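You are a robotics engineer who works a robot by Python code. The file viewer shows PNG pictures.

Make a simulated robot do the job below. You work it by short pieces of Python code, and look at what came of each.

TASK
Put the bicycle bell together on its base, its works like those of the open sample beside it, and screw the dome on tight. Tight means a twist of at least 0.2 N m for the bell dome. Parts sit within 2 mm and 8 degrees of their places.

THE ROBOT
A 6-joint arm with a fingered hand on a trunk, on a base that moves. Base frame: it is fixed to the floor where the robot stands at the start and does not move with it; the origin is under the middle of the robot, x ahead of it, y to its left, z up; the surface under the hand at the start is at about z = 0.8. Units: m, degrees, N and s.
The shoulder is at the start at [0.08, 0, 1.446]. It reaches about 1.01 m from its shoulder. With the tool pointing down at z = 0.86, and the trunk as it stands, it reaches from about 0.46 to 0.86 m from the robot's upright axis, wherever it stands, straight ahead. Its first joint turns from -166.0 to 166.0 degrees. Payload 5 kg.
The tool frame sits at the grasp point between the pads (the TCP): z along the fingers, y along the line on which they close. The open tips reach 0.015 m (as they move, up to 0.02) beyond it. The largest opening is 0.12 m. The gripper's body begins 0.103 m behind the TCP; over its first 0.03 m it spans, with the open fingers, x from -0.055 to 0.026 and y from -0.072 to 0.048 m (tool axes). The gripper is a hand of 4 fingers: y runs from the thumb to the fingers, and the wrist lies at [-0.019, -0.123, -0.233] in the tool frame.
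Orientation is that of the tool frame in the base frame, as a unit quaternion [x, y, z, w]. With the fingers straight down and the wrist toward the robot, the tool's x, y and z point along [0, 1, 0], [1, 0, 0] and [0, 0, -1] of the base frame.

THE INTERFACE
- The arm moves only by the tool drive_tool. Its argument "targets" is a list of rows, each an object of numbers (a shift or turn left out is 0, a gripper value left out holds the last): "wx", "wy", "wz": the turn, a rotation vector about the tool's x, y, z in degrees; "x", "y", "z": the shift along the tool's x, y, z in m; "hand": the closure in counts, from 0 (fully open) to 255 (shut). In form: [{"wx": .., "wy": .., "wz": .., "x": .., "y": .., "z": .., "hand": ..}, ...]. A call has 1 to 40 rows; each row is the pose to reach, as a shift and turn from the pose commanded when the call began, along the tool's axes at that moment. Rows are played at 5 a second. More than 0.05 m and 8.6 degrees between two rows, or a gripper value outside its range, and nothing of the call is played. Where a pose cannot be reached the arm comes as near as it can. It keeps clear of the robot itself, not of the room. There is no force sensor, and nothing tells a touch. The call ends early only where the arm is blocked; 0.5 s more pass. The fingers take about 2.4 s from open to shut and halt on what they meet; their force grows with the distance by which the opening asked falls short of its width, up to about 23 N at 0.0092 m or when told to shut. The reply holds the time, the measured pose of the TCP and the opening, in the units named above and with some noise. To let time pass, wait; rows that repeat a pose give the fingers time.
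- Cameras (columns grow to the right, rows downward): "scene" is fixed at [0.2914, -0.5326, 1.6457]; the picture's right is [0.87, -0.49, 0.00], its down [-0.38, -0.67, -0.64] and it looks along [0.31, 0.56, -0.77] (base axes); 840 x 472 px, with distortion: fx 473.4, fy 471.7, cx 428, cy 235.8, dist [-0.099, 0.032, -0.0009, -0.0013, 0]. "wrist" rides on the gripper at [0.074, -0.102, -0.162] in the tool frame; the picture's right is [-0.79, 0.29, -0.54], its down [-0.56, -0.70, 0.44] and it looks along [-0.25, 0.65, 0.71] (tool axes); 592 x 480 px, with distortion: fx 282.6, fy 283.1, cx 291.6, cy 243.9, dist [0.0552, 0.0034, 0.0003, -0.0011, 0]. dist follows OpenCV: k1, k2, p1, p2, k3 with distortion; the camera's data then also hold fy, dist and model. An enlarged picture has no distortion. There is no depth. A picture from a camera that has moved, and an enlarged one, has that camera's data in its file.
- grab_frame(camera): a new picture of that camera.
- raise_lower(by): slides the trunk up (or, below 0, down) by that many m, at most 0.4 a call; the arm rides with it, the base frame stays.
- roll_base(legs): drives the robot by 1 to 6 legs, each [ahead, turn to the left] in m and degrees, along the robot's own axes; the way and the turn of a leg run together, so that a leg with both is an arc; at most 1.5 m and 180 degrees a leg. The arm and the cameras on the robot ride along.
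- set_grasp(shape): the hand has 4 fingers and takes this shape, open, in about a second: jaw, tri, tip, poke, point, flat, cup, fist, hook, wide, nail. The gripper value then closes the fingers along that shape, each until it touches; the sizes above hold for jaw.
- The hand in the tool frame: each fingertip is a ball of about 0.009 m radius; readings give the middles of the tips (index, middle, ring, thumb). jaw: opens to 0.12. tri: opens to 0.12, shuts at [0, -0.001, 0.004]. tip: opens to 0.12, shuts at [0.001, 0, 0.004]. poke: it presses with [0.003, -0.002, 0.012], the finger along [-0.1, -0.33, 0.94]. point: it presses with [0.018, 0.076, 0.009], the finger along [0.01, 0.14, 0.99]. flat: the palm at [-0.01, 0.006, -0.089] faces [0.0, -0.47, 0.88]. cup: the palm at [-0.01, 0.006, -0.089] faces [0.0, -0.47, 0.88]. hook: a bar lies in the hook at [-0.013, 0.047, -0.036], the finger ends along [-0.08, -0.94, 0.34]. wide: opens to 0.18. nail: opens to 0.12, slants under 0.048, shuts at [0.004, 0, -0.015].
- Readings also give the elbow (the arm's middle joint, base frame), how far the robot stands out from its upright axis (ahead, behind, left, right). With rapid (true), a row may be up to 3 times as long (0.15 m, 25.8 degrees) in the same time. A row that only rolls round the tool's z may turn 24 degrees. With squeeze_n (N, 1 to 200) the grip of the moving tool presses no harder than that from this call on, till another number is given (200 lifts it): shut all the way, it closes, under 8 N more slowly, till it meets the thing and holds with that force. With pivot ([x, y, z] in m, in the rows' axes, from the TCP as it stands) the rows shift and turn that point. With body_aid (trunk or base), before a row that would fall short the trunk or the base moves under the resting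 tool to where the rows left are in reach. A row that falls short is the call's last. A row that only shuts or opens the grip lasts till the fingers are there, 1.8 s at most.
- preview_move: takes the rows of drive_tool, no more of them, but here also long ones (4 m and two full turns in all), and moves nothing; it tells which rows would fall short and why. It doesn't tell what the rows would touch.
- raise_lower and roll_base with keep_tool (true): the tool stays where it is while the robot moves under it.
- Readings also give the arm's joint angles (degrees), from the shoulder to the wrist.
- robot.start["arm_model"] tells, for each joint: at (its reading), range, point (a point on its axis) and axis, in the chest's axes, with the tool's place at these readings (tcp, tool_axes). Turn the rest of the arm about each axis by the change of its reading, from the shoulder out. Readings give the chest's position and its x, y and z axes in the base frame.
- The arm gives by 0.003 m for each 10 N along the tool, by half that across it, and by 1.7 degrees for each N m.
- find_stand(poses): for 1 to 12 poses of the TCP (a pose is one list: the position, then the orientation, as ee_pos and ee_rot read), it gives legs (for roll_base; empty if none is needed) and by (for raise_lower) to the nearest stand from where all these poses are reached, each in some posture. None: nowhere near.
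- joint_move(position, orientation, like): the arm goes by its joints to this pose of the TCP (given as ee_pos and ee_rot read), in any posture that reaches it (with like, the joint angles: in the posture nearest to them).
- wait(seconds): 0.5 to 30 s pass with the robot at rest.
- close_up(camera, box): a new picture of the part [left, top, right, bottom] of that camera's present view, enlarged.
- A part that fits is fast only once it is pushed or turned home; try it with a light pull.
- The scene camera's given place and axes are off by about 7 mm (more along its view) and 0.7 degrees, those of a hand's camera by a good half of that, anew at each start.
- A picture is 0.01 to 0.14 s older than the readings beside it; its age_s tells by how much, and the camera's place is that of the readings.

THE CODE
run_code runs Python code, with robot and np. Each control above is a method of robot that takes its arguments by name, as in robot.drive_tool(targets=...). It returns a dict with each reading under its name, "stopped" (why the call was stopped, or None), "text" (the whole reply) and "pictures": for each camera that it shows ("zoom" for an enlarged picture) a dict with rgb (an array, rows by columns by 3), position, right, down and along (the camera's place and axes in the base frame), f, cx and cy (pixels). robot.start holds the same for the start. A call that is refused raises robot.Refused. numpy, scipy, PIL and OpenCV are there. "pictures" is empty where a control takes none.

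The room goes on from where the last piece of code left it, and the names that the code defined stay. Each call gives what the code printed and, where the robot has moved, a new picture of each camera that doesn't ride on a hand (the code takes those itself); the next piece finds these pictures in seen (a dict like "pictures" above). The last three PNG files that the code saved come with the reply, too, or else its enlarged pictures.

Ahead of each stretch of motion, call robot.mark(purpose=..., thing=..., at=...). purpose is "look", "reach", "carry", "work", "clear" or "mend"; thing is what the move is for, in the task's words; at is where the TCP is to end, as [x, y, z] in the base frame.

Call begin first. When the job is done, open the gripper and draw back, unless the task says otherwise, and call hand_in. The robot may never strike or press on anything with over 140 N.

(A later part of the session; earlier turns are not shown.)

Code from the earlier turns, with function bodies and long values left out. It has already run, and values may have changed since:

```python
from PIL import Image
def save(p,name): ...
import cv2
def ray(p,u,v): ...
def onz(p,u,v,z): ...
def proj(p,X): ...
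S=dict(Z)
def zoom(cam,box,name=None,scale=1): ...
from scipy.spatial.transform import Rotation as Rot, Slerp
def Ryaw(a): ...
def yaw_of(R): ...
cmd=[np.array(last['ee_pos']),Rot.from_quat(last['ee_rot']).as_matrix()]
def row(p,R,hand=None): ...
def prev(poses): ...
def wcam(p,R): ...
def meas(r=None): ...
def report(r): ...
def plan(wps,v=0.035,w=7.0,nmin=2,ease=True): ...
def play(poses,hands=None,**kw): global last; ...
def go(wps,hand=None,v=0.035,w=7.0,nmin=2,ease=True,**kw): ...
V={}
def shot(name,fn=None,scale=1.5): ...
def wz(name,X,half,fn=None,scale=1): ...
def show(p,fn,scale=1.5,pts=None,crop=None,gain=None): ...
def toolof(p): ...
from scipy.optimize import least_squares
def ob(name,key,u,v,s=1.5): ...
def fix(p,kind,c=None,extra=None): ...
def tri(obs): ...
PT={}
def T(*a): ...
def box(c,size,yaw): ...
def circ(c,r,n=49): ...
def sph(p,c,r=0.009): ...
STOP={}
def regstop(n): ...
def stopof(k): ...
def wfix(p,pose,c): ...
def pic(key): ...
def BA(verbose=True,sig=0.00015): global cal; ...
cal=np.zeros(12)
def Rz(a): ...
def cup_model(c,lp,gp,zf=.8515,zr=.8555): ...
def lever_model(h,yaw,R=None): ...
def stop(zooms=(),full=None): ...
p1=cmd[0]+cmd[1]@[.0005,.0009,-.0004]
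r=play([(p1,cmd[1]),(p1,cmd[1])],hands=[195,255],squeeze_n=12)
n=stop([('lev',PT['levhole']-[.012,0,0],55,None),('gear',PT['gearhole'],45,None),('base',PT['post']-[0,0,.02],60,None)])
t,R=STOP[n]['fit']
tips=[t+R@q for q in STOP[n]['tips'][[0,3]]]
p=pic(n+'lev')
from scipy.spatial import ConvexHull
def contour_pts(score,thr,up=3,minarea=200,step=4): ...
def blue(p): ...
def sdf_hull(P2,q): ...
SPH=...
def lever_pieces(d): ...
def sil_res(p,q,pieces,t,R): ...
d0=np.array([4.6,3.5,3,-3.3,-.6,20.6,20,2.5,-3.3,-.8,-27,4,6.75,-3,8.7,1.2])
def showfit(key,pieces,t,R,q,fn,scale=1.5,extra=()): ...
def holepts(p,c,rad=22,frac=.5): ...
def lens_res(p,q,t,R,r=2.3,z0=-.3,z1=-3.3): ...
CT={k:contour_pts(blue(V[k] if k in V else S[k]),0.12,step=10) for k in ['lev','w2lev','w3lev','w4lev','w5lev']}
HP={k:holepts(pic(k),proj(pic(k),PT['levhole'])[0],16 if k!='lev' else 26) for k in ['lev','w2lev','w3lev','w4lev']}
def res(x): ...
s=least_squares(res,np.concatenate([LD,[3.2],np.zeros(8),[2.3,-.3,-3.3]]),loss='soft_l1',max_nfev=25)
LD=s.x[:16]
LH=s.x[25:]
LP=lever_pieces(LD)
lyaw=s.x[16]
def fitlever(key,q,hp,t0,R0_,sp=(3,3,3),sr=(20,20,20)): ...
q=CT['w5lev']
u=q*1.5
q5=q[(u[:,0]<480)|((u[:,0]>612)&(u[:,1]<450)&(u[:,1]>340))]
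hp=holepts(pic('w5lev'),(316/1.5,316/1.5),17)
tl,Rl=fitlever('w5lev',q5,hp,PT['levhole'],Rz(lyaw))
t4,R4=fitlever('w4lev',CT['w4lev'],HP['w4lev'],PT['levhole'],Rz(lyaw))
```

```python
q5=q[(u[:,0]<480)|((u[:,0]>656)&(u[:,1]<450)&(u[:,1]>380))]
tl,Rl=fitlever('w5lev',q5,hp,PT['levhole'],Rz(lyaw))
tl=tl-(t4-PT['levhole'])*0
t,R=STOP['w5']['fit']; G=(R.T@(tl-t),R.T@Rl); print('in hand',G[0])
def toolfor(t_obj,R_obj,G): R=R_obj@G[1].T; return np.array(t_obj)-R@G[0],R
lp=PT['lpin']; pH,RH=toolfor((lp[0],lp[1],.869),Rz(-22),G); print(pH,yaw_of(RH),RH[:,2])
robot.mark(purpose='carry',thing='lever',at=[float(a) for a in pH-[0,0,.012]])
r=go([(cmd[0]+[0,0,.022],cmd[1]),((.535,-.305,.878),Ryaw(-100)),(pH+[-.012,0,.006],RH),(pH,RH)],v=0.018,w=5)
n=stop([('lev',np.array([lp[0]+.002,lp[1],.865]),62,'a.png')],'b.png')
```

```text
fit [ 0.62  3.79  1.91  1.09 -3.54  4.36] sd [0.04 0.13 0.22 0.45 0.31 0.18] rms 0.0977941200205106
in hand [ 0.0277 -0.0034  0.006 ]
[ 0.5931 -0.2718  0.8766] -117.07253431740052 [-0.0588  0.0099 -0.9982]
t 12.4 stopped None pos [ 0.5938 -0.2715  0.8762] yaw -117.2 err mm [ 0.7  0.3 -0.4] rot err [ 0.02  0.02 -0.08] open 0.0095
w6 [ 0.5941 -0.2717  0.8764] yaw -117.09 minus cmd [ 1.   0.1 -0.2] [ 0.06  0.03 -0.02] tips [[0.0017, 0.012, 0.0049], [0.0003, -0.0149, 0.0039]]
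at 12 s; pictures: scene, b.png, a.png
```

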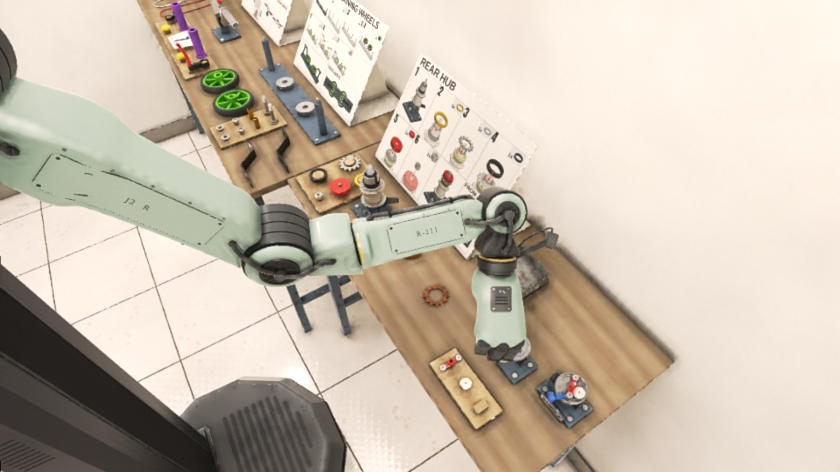

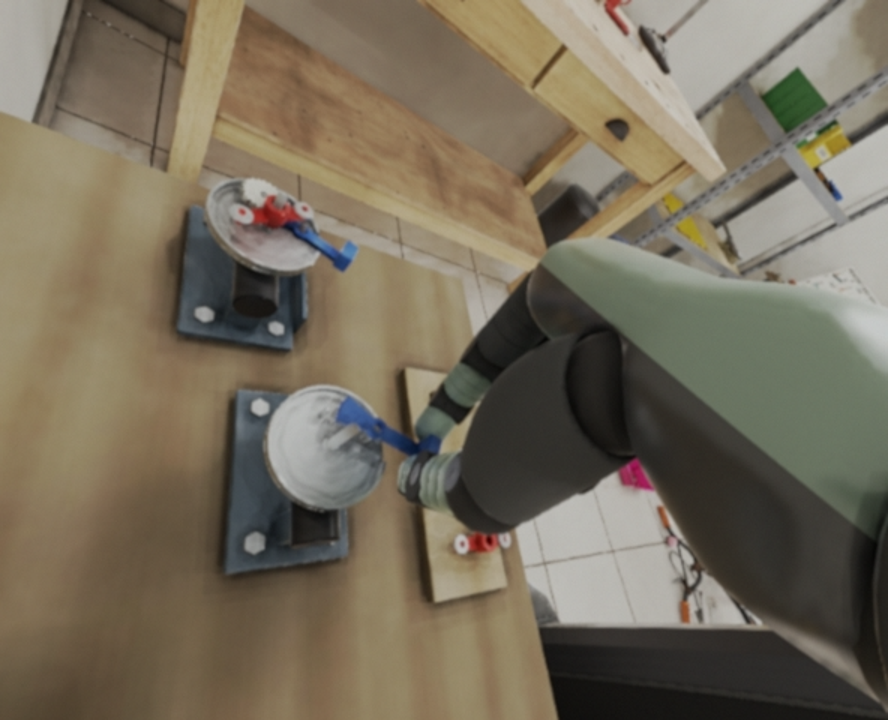

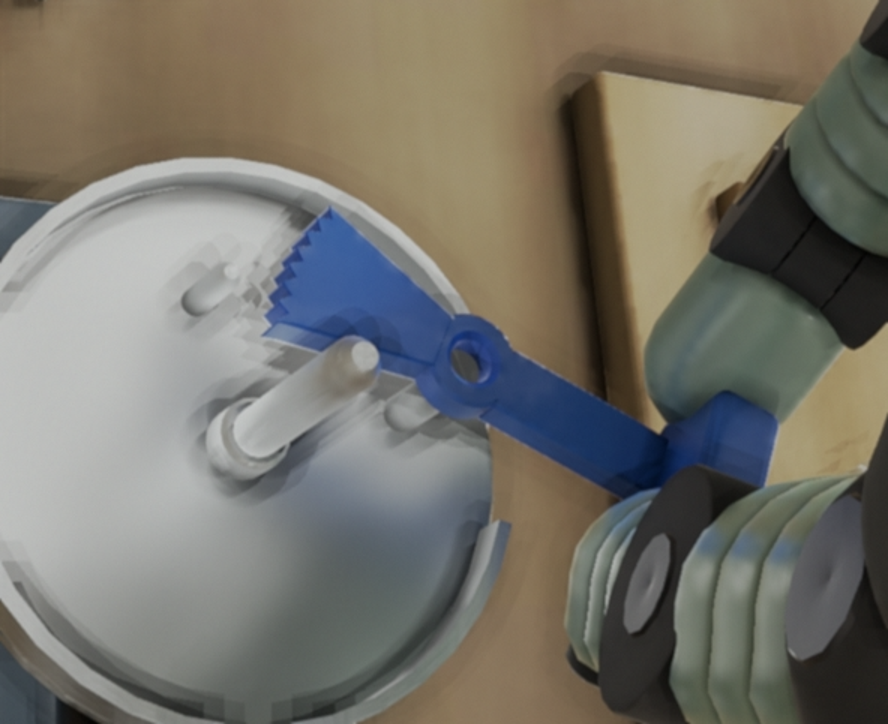

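```python
def addz(n,nm,X,half,fn=None,pts=None,scale=1.5):
    p=pic(n); u,v=proj(p,X)[0]; hx,hy=half,half*480/592
    u=min(max(u,hx),592-hx); v=min(max(v,hy),480-hy)
    V[n+nm]=zoom('wrist',[u-hx,v-hy,u+hx,v+hy]); 
    if fn: show(pic(n+nm),fn,scale,pts)
    return V[n+nm]
addz('w6','samp',PT['spost']-[.003,0,.012],50,'a.png'); addz('w6','base',PT['post']-[0,0,.035],75,'b.png'); addz('w6','red',PT['redhole'],45,'c.png')
for k,ns in [('w6samp',['sriv1','sriv2','spost','slpin']),('w6base',['post','gpin','boltNL']),('w6red',['riv1','riv2','redhole']),('w6lev',['post','gpin','lpin'])]:
    print(k,{m:(proj(pic(k),PT[m])[0]*1.5).round().tolist() for m in ns})
```

```text
w6samp {'sriv1': [214.0, 359.0], 'sriv2': [582.0, 336.0], 'spost': [454.0, 255.0], 'slpin': [578.0, 440.0]}
w6base {'post': [575.0, 270.0], 'gpin': [462.0, 200.0], 'boltNL': [480.0, 691.0]}
w6red {'riv1': [270.0, 393.0], 'riv2': [551.0, 357.0], 'redhole': [446.0, 369.0]}
w6lev {'post': [363.0, 354.0], 'gpin': [228.0, 270.0], 'lpin': [433.0, 389.0]}
at 12 s; pictures: a.png, b.png, c.png
```

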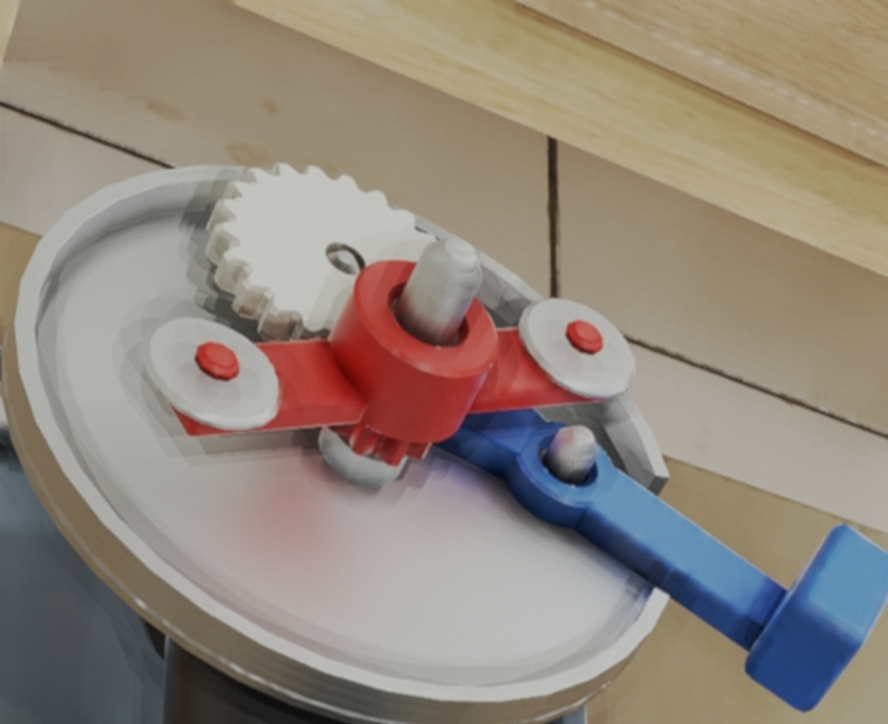

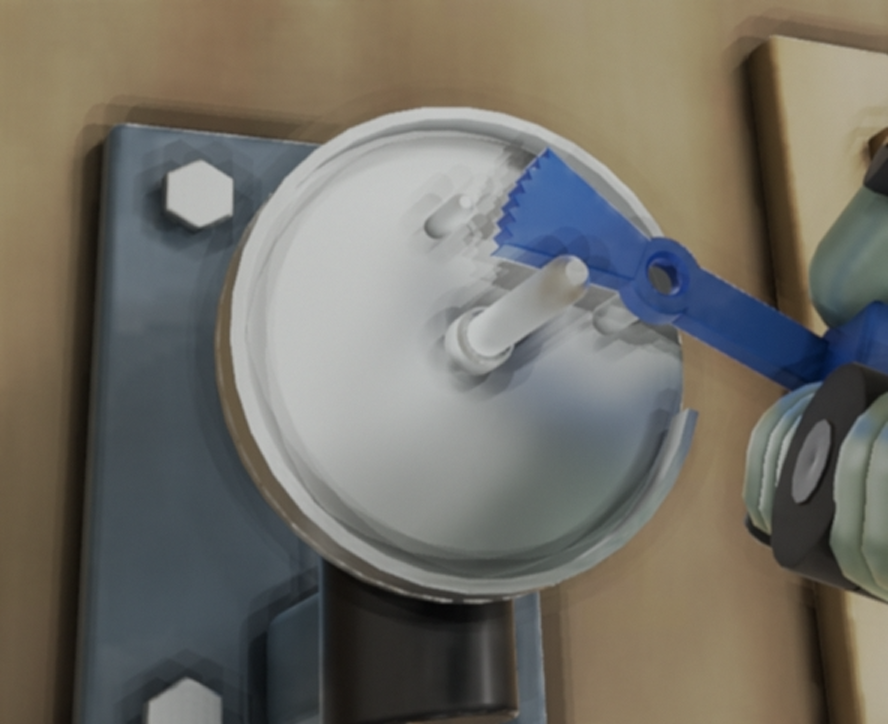

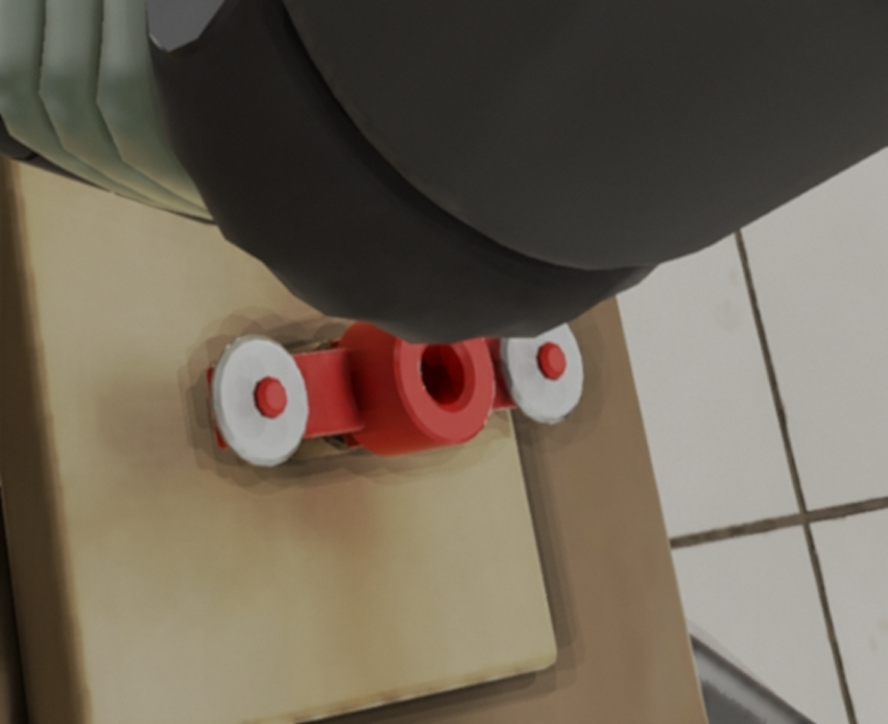

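```python
for a in [('post','w6lev',365,357),('gpin','w6lev',231,272),('sriv1','w6samp',219,357),('sriv2','w6samp',586,334),('spost','w6samp',459,249),('slpin','w6samp',581,436),('riv1','w6red',273,397),('riv2','w6red',554,360),('redhole','w6red',446,372),('boltFR','w6base',200,193),('boltFR','base',588,438)]: ob(*a)
BA();
q=contour_pts(blue(V['w6lev']),0.12,step=8); u=q*1.5
keep=((u[:,0]<615)&~((u[:,0]>315)&(u[:,0]<440)&(u[:,1]>325)))|((u[:,0]>765)&(u[:,1]<480)&(u[:,1]>430))
t,R=STOP['w6']['fit']
hp=holepts(pic('w6lev'),(466/1.5,366/1.5),15)
tl,Rl=fitlever('w6lev',q[keep],hp,t+R@G[0],R@G[1],sp=(.7,.7,.7),sr=(3,3,3))
showfit('w6lev',LP,tl,Rl,np.vstack([q[keep],hp]),'a.png',2,[tl+circ((0,0,z*1e-3),LH[0]*1e-3)@Rl.T for z in LH[1:]]+[circ((*PT['lpin'][:2],.8525),.002),circ(PT['lpin'],.001)])
print(tl,tl+Rl@[0,0,-.0033],PT['lpin'],Rot.from_matrix(Rl).as_euler('xyz',degrees=True), R.T@(tl-t))
```

```text
cal mm/deg [ 4.2 -2.8 -8.5] [ 0.1   0.71 -0.07] [ 2.3  3.  -4.9] [ 0.17 -0.12  0.14] cost 71.44117328348052
boltFR [ 0.6581 -0.3087  0.809 ] [0.5 0.6 0.9] [0.06, 0.06]
boltNL [ 0.6158 -0.2434  0.8088] [0.5 0.5 0.9] [0.07, 0.09, 0.06]
gearhole [ 0.5272 -0.2829  0.8254] [0.5 0.5 0.8] [0.07, 0.12, 0.12, 0.18, 0.04, 0.08]
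gpin [ 0.6417 -0.2903  0.8605] [0.5 0.6 0.8] [0.06, 0.09, 0.01, 0.03, 0.06]
levhole [ 0.5361 -0.3305  0.8198] [0.5 0.5 0.8] [0.16, 0.13, 0.23, 0.18]
lpin [ 0.6191 -0.2811  0.8596] [0.4 0.5 0.8] [0.08, 0.25, 0.18, 0.05, 0.07]
post [ 0.6367 -0.2759  0.8788] [0.4 0.5 0.7] [0.08, 0.3, 0.06, 0.07, 0.12, 0.07]
redhole [ 0.524  -0.235   0.8312] [0.5 0.5 0.8] [0.1, 0.05, 0.07, 0.02, 0.13]
riv1 [ 0.5421 -0.2339  0.8274] [0.5 0.5 0.8] [0.01, 0.06, 0.09, 0.01, 0.06]
riv2 [ 0.5062 -0.2362  0.8272] [0.5 0.5 0.8] [0.02, 0.03, 0.05, 0.06, 0.07]
slpin [ 0.6567 -0.3989  0.8597] [0.5 0.7 0.9] [0.23, 0.32, 0.07, 0.25, 0.12]
spost [ 0.6745 -0.3937  0.8789] [0.5 0.7 0.8] [0.32, 0.55, 0.17, 0.33, 0.21]
sriv1 [ 0.6894 -0.384   0.8671] [0.6 0.7 0.9] [0.24, 0.35, 0.06, 0.26, 0.1]
sriv2 [ 0.6594 -0.4039  0.8671] [0.5 0.7 0.9] [0.22, 0.37, 0.12, 0.29, 0.07]
tips [ 1.4 -0.6 -0.7  1.5 -0.6 -0.5 -0.5 -0.4  0.3 -0.4  0.5  0.5]
w1 [ 0.5811 -0.1008  0.9797] fit-cam [ 0.1  1.1 -0.8] [ 0.08 -0.1  -0.03] fit-read [ 0.7 -0.6 -0.1] [0.04 0.03 0.1 ]
w2 [ 0.5299 -0.2503  0.931 ] fit-cam [-0.7 -0.5  0.5] [-0.07 -0.04 -0.07] fit-read [-1.4 -0.8 -0.5] [-0.16  0.   -0.02]
w3 [ 0.5134 -0.332   0.8669] fit-cam [ 1.6 -0.   0.2] [-0.04 -0.1  -0.04] fit-read [0.1 0.  0. ] [0.   0.05 0.02]
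w4 [ 0.508  -0.331   0.8265] fit-cam [ 1.4  0.9 -0.1] [ 0.02 -0.01 -0.02] fit-read [-1.1 -0.3  0.3] [0.03 0.03 0.05]
w5 [ 0.509  -0.3316  0.8273] fit-cam [0.  0.8 0.2] [ 0.03 -0.02 -0.02] fit-read [-0.7 -0.2  0.9] [0.01 0.01 0.05]
w6 [ 0.594  -0.2719  0.876 ] fit-cam [-0.3 -0.  -0.6] [ 0.02  0.03 -0.06] fit-read [ 0.2 -0.4 -0.2] [0.12 0.04 0.06]
fit [-1.36 -1.02 -2.76  0.08  3.47 -2.54] sd [0.14 0.11 0.26 0.58 0.49 0.31] rms 0.25418292479754245
[ 0.6185 -0.2825  0.8656] [ 0.6183 -0.2824  0.8623] [ 0.6191 -0.2811  0.8596] [  0.0971   3.5862 -24.5536] [ 0.0272 -0.0019  0.0088]
at 12 s; pictures: a.png
```

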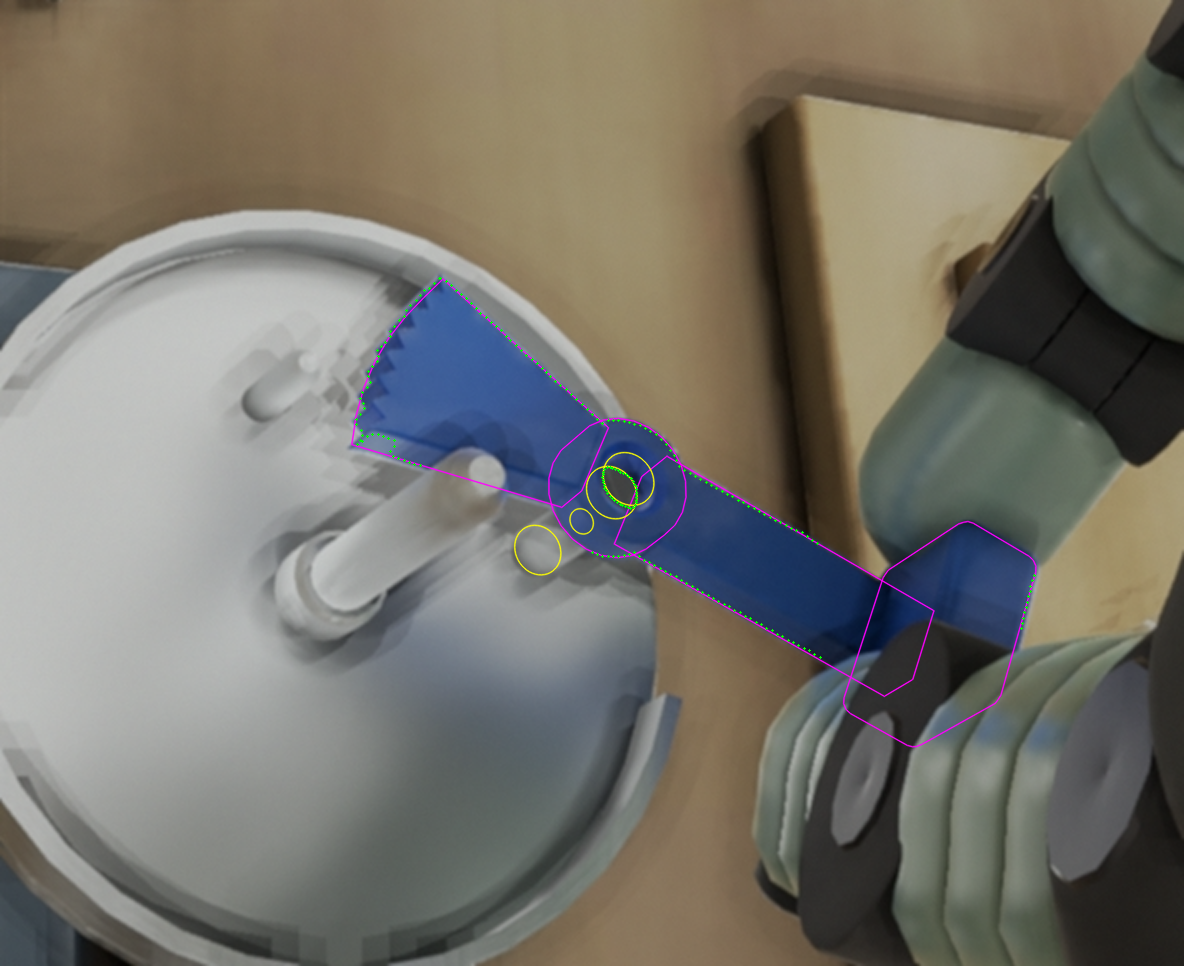

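```python
def warp(src,f=2400,cx=760,cy=-60,size=(888,724)):
    p=V[src]; s=f/p['f']; M=np.array([[s,0,cx-s*p['cx']],[0,s,cy-s*p['cy']]])
    return cv2.warpAffine(np.asarray(p['rgb']).astype('uint8'),M,size,flags=cv2.INTER_CUBIC)
print([(V[k]['f'],V[k]['cx'],V[k]['cy']) for k in('w5lev','w6lev')])
A=warp('w5lev',f=2700,cx=720,cy=-90);B=warp('w6lev',f=2700,cx=720,cy=-90)
e=cv2.Canny(cv2.GaussianBlur(A,(0,0),1.2),20,45); C=B.copy(); C[e>0]=(255,255,0); Image.fromarray(C).save('a.png')
S['h6']=zoom('scene',[480,325,550,375],'b.png',1.5)
```

```text
[(1525.9, 427.7, -13.6), (1359.1, 503.5, 43.0)]
at 12 s; pictures: a.png, b.png
```

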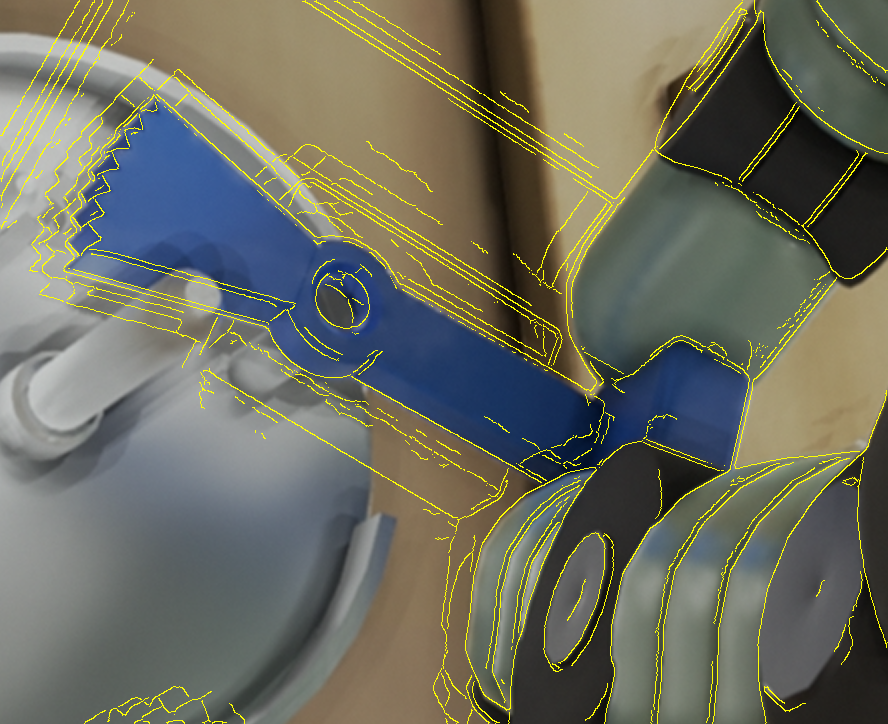

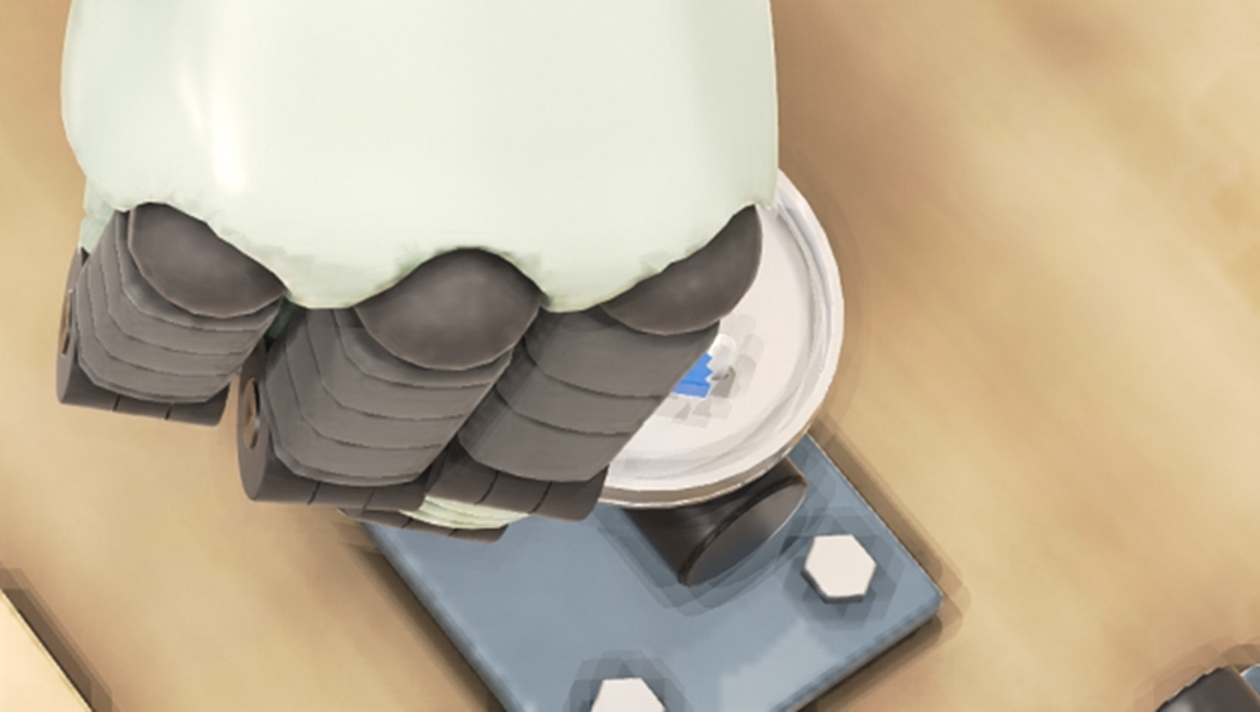

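```python
S['h6b']=zoom('scene',[506,338,534,360]); 
def bluecont(p,thr=0.12,step=8): return contour_pts(blue(p),thr,step=step)
p=pic('h6b'); 
def ov(key,t,R,fn,scale=1.5,extra=()): showfit(key,LP,t,R,None,fn,scale,extra)
ex=[circ(PT['gpin'],.001),circ(PT['boltFR'],.0046)]
ov('h6b',tl,Rl,'a.png',1.2,ex); ov('h6b',t+R@G[0],R@G[1],'b.png',1.2,ex); show(p,'c.png',1.2)
```

```text
at 12 s; pictures: a.png, b.png, c.png
```

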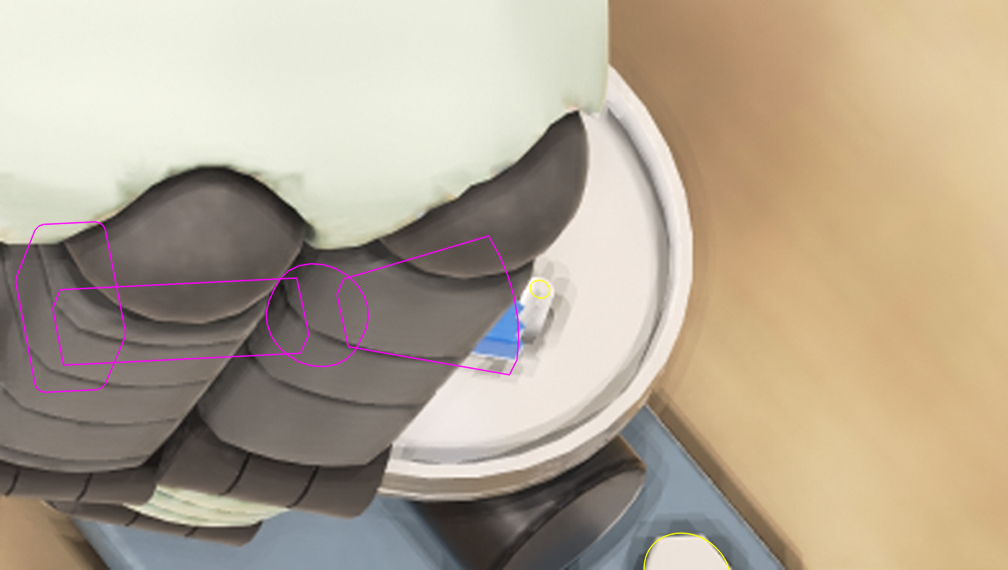

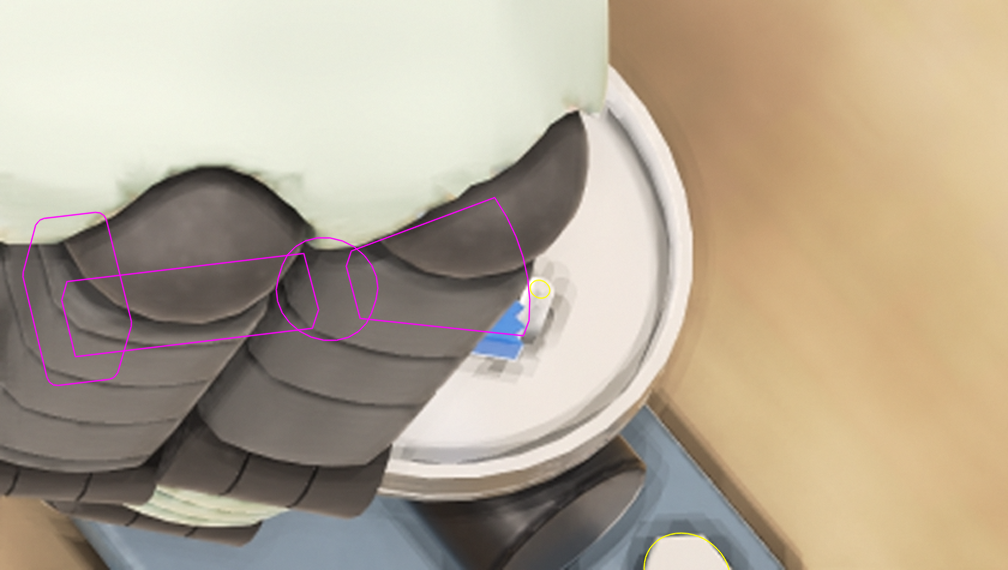

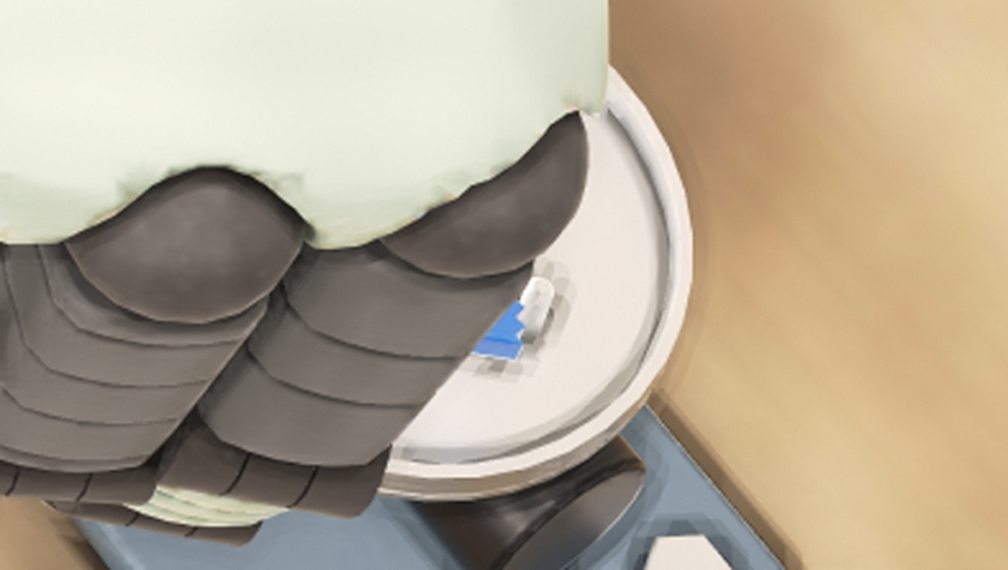

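```python
def fitlever2(views,t0,R0_,sp=(3,3,3),sr=(20,20,20),extra=None):
    def f(x):
        t=t0+x[:3]*1e-3; R=R0_@Rot.from_rotvec(x[3:6],degrees=True).as_matrix(); o=[]
        for key,q,hp,w in views:
            p=pic(key); o+=list((sil_res(p,q,LP,t,R)-x[6])/w)
            if hp is not None: o+=list(lens_res(p,hp,t,R,*LH)/.3)
        o+=list(x[:3]/sp)+list(x[3:6]/sr)+[x[6]/.1]
        if extra: o+=list(extra(t,R))
        return np.array(o)
    s=least_squares(f,np.zeros(7)+1e-3,loss='soft_l1'); x=s.x
    print('fit',x.round(2),'sd',np.sqrt(np.diag(np.linalg.inv(s.jac.T@s.jac))).round(2))
    return t0+x[:3]*1e-3,R0_@Rot.from_rotvec(x[3:6],degrees=True).as_matrix()
qs=np.array([(478,354),(490,355.5),(500,357),(510,358.5),(518,359),(521,350),(524,325),(523,307)])/1.2
keep2=keep&~((u[:,0]<320)&(u[:,1]>315))
tl2,Rl2=fitlever2([('w6lev',q[keep2],hp,.2),('h6b',qs,None,.1)],t+R@G[0],R@G[1],sp=(.7,.7,.7),sr=(2,3,3))
print(tl2,tl2+Rl2@[0,0,-.0033],PT['lpin'],Rot.from_matrix(Rl2).as_euler('xyz',degrees=True), 'hole in tool',R.T@(tl2-t),'pad in tool',R.T@(tl2+Rl2@[-.0269,0,.003]-t))
ov('h6b',tl2,Rl2,'a.png',1.2,ex); ov('w6lev',tl2,Rl2,'b.png',1.5)
```

```text
fit [-0.7  -0.55 -1.69 -1.39  2.61 -2.03 -0.1 ] sd [0.09 0.05 0.15 1.12 0.41 0.33 0.03]
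[ 0.6191 -0.282   0.8666] [ 0.6189 -0.282   0.8633] [ 0.6191 -0.2811  0.8596] [ -1.3421   2.6999 -24.0741] hole in tool [ 0.0275 -0.0026  0.0077] pad in tool [ 0.0006 -0.0012  0.0051]
at 12 s; pictures: a.png, b.png
```

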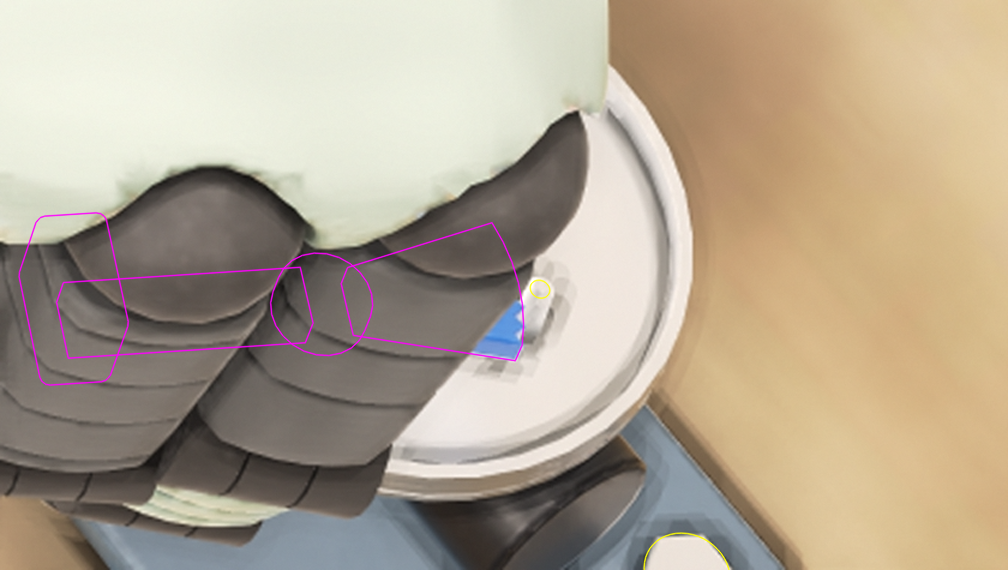

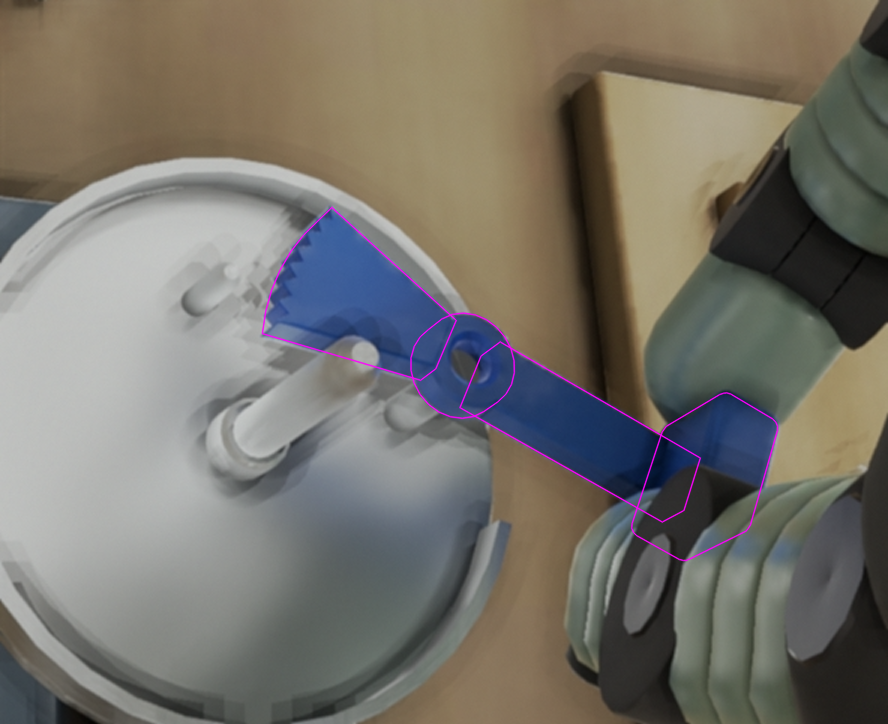

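```python
G=(R.T@(tl2-t),R.T@Rl2)
def corrected(t_obj,R_obj,G,n):
    # command that puts the held thing there, given the error between command and true pose at stop n
    pt,Rt=toolfor(t_obj,R_obj,G); t,R=STOP[n]['fit']; c0,cR=STOP[n]['cmd']
    return pt-(t-c0),(cR@R.T)@Rt
STOP['w6']['cmd']=(cmd[0].copy(),cmd[1].copy())
lp=PT['lpin']
a=corrected((lp[0],lp[1],.865),Rz(-22),G,'w6'); b=corrected((lp[0],lp[1],.862),Rz(-22),G,'w6')
r=play([a,b])
_stop=stop
def stop(*a,**k):
    n=_stop(*a,**k); STOP[n]['cmd']=(cmd[0].copy(),cmd[1].copy()); return n
n=stop([('lev',np.array([lp[0]+.002,lp[1],.86]),62,'a.png')])
S['h7']=zoom('scene',[506,338,534,360],'b.png')
print({m:(proj(pic(n+'lev'),PT[m])[0]*1.5).round().tolist() for m in ['post','gpin','lpin']})
```

```text
t 13.3 stopped None pos [ 0.5918 -0.2715  0.8696] yaw -115.1 err mm [-0.5  0.4 -1.1] rot err [ 0.03  0.16 -0.04] open 0.0095
w7 [ 0.5918 -0.2717  0.8693] yaw -115.03 minus cmd [-0.4  0.2 -1.4] [0.05 0.13 0.  ] tips [[0.0017, 0.012, 0.0049], [0.0005, -0.0157, 0.0024]]
{'post': [376.0, 327.0], 'gpin': [253.0, 245.0], 'lpin': [463.0, 371.0]}
at 13 s; pictures: scene, a.png, b.png
```

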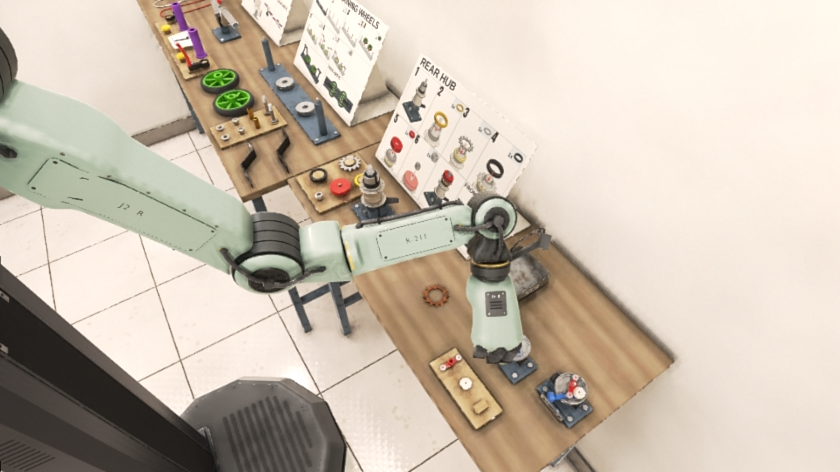

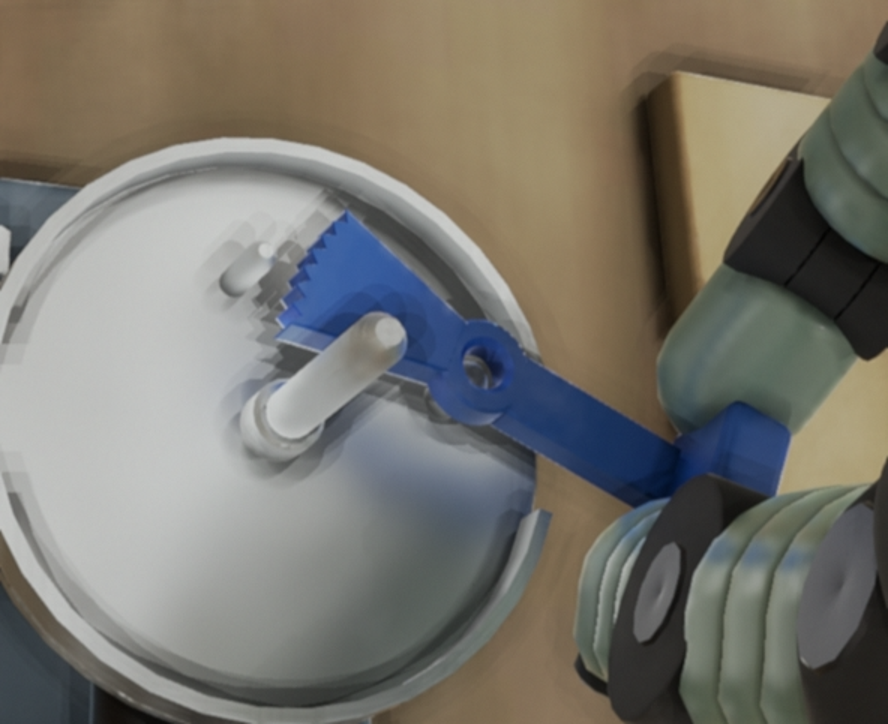

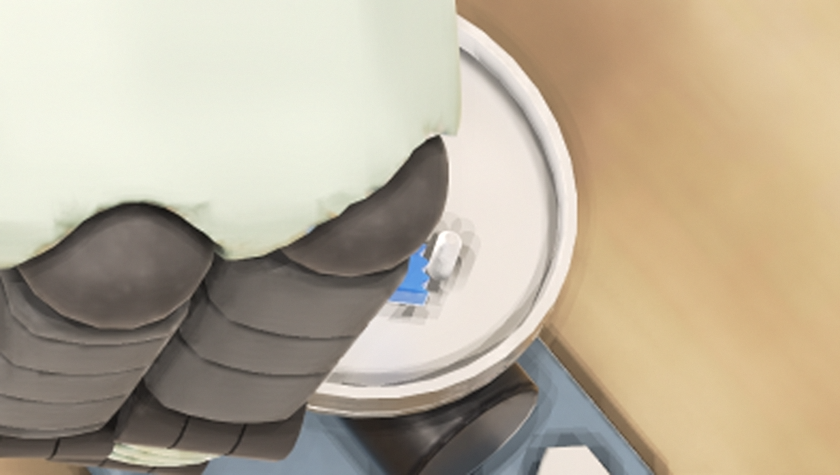

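```python
def locate(n,obs,sig=0.00012):
    a,b=STOP[n]['a'],STOP[n]['b']
    def f(x):
        ps=(a[0]+x[:3]*1e-3,Rot.from_rotvec(x[3:],degrees=True).as_matrix()@a[1]); o=[]
        for nm,k,u,v in obs:
            p=wfix(V[k],ps,cal); X=PT[nm] if isinstance(nm,str) else nm
            o+=list((proj(p,X)[0]-[(u+.5)/1.5-.5,(v+.5)/1.5-.5])/p['f']*np.linalg.norm(X-p['position'])/sig)
        for m in (a,b): o+=list((ps[0]-m[0])/.0007)+list(Rot.from_matrix(ps[1]@m[1].T).as_rotvec(degrees=True)/.08)
        return np.array(o)
    s=least_squares(f,np.zeros(6)+1e-3); x=s.x
    STOP[n]['fit']=(a[0]+x[:3]*1e-3,Rot.from_rotvec(x[3:],degrees=True).as_matrix()@a[1])
    print('located',STOP[n]['fit'][0],'minus cmd',((STOP[n]['fit'][0]-STOP[n]['cmd'][0])*1e3).round(2),'res',(s.fun[:2*len(obs)]*sig*1e3).round(2))
locate('w7',[('post','w7lev',389,332),('gpin','w7lev',265,249)])
t,R=STOP['w7']['fit']; print('hole',t+R@G[0],'pin',PT['lpin'])
tl,Rl=t+R@G[0],R@G[1]
ov('w7lev',tl,Rl,'a.png',2.2,[circ(PT['lpin'],.001),circ(tl,.0023)]); ov('h7',tl,Rl,'b.png',1.2)
```

```text
located [ 0.5929 -0.272   0.8691] minus cmd [ 0.6  -0.12 -1.63] res [-0.02 -0.04 -0.04  0.02]
hole [ 0.6188 -0.2812  0.861 ] pin [ 0.6191 -0.2811  0.8596]
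at 13 s; pictures: a.png, b.png
```

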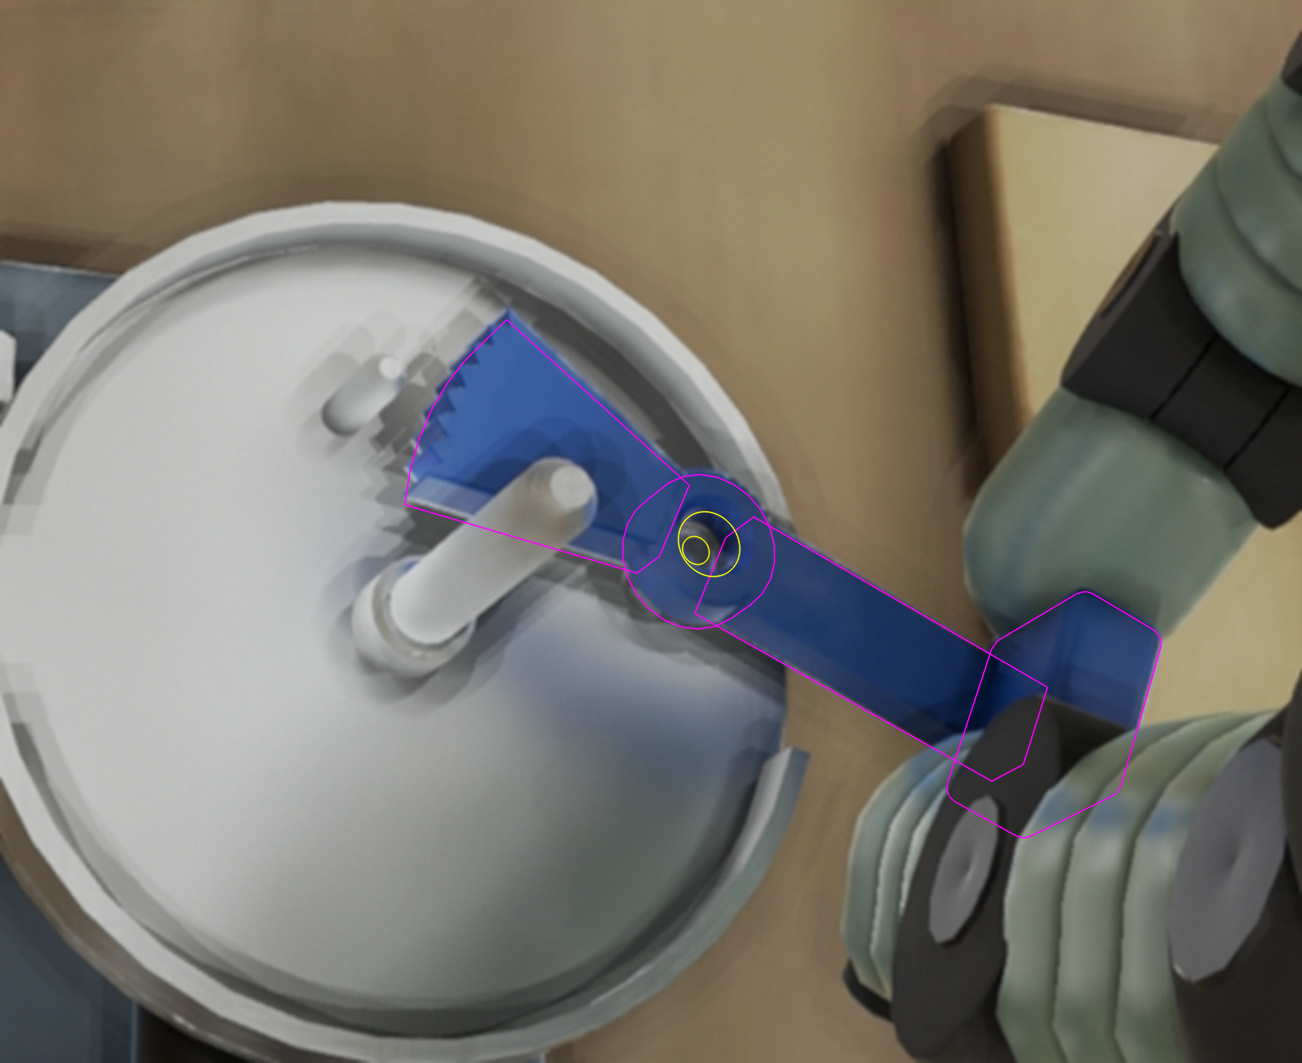

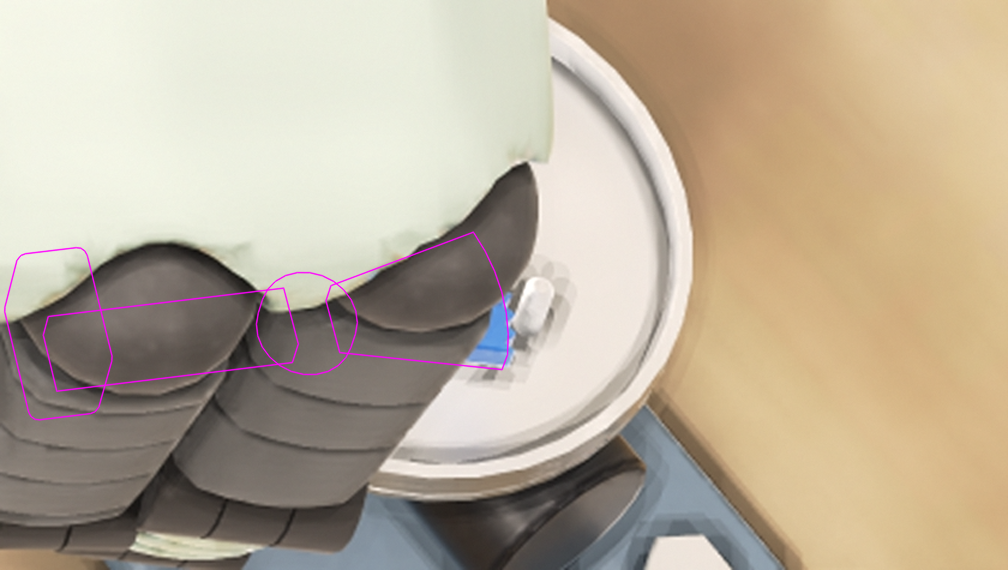

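```python
p0=cmd[0].copy()
r=play([(p0+[.0003,0,-.0022],cmd[1]),(p0+[.0003,0,-.0045],cmd[1])])
n=stop([('lev',np.array([lp[0]+.002,lp[1],.857]),62,'a.png')])
S['h8']=zoom('scene',[506,338,534,360],'b.png')
print({m:(proj(pic(n+'lev'),PT[m])[0]*1.5).round().tolist() for m in ['post','gpin','lpin']})
```

```text
t 13.9 stopped None pos [ 0.5926 -0.2722  0.8649] yaw -115.1 err mm [ 0.  -0.3 -1.3] rot err [ 0.03  0.16 -0.04] open 0.0094
w8 [ 0.5927 -0.272   0.8649] yaw -115.05 minus cmd [ 0.1 -0.1 -1.2] [ 0.02  0.12 -0.01] tips [[0.0017, 0.012, 0.0049], [0.0005, -0.0157, 0.0024]]
{'post': [393.0, 314.0], 'gpin': [265.0, 232.0], 'lpin': [477.0, 360.0]}
at 14 s; pictures: scene, a.png, b.png
```

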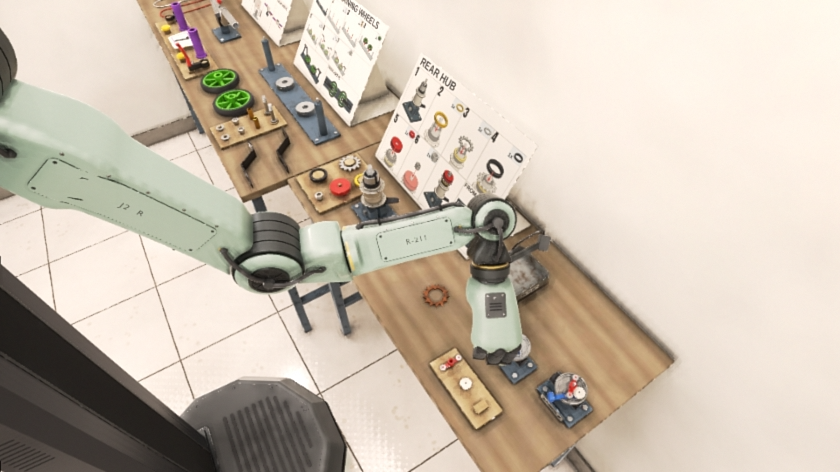

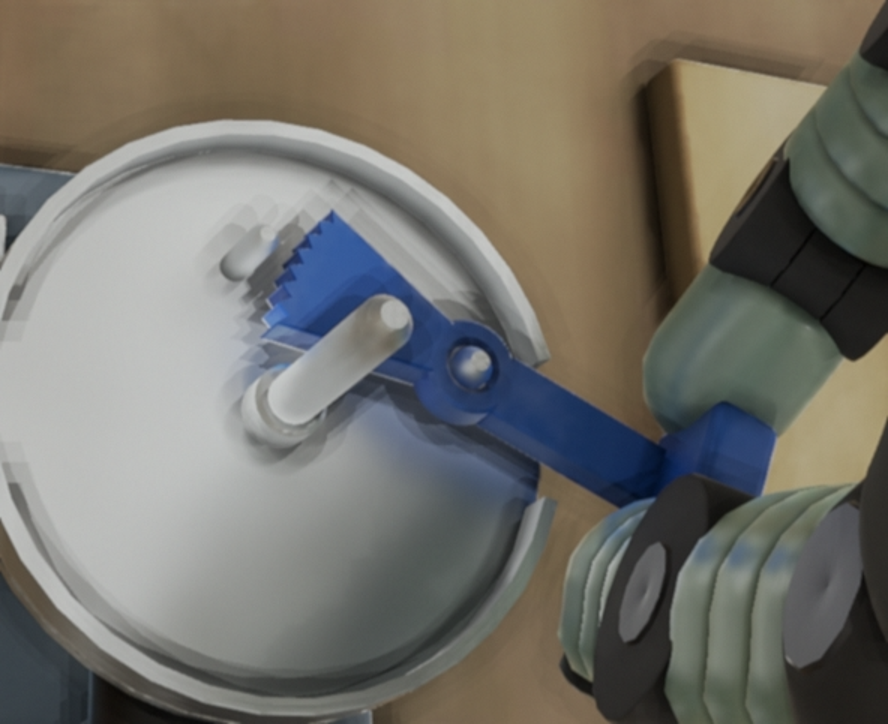

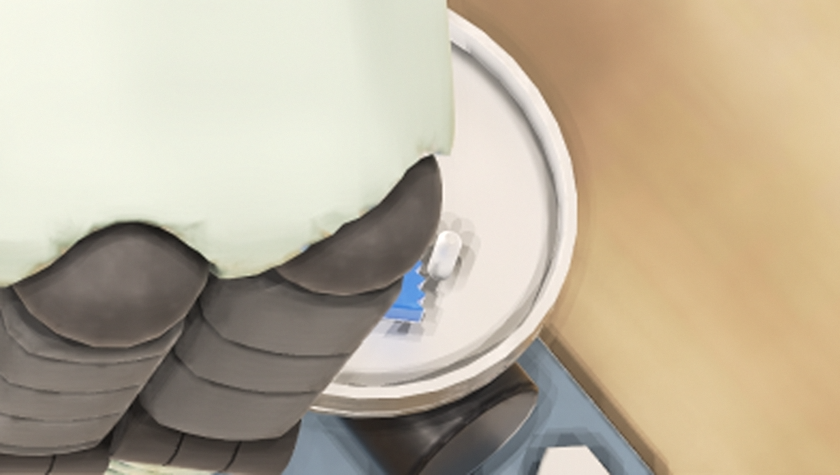

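```python
locate('w8',[('post','w8lev',394,315),('gpin','w8lev',267,232),('lpin','w8lev',479,360)])
t,R=STOP['w8']['fit']; print('hole pred',t+R@G[0])
q=bluecont(V['w8lev']); u=q*1.5
keep=((u[:,0]<615)&~((u[:,0]<430)&(u[:,1]>290))&~((u[:,1]>430)&(u[:,0]<560)))|((u[:,0]>765)&(u[:,1]<480)&(u[:,1]>440))
qs=bluecont(S['h8'],step=6); qs=qs[(qs[:,1]>312)|(qs[:,0]>421)]
tl,Rl=fitlever2([('w8lev',q[keep],None,.2),('h8',qs,None,.2)],t+R@G[0],R@G[1],sp=(1,1,1),sr=(2,3,3),extra=lambda t,R:(t[:2]-PT['lpin'][:2])/.0002)
print(tl,Rot.from_matrix(Rl).as_euler('xyz',degrees=True))
showfit('w8lev',LP,tl,Rl,q[keep],'a.png',2.2,[circ(PT['lpin'],.001),circ(tl,.0023)])
qs=bluecont(V['w6samp']); h=PT['slpin'].copy(); h[2]=.8566
u=qs*1.5; qs=qs[(u[:,0]>505)&(u[:,0]<880)&((u[:,1]>470)|(u[:,0]>600))]
ts,Rs=fitlever2([('w6samp',qs,None,.2)],h,Rz(-22),sp=(.1,.1,2),sr=(.2,.2,3)); print(ts,PT['slpin'],Rot.from_matrix(Rs).as_euler('xyz',degrees=True))
showfit('w6samp',LP,ts,Rs,qs,'b.png',1.8,[circ(PT['slpin'],.001),circ(ts,.0023)])
```

```text
located [ 0.5928 -0.272   0.8649] minus cmd [ 0.25 -0.08 -1.32] res [ 0.05 -0.07 -0.02  0.04 -0.04  0.03]
hole pred [ 0.6187 -0.2811  0.8568]
fit [ 0.51 -0.13  0.52 -3.56 -0.54 -0.83 -0.12] sd [0.09 0.05 0.19 1.9  0.47 0.34 0.03]
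[ 0.6192 -0.2813  0.8573] [ -3.6663  -0.5563 -22.8064]
fit [-0.03  0.22 -0.99  0.01 -0.27  0.59 -0.18] sd [0.09 0.2  0.2  0.2  0.26 0.32 0.02]
[ 0.6566 -0.3986  0.8556] [ 0.6567 -0.3989  0.8597] [  0.0133  -0.266  -21.4141]
at 14 s; pictures: a.png, b.png
```

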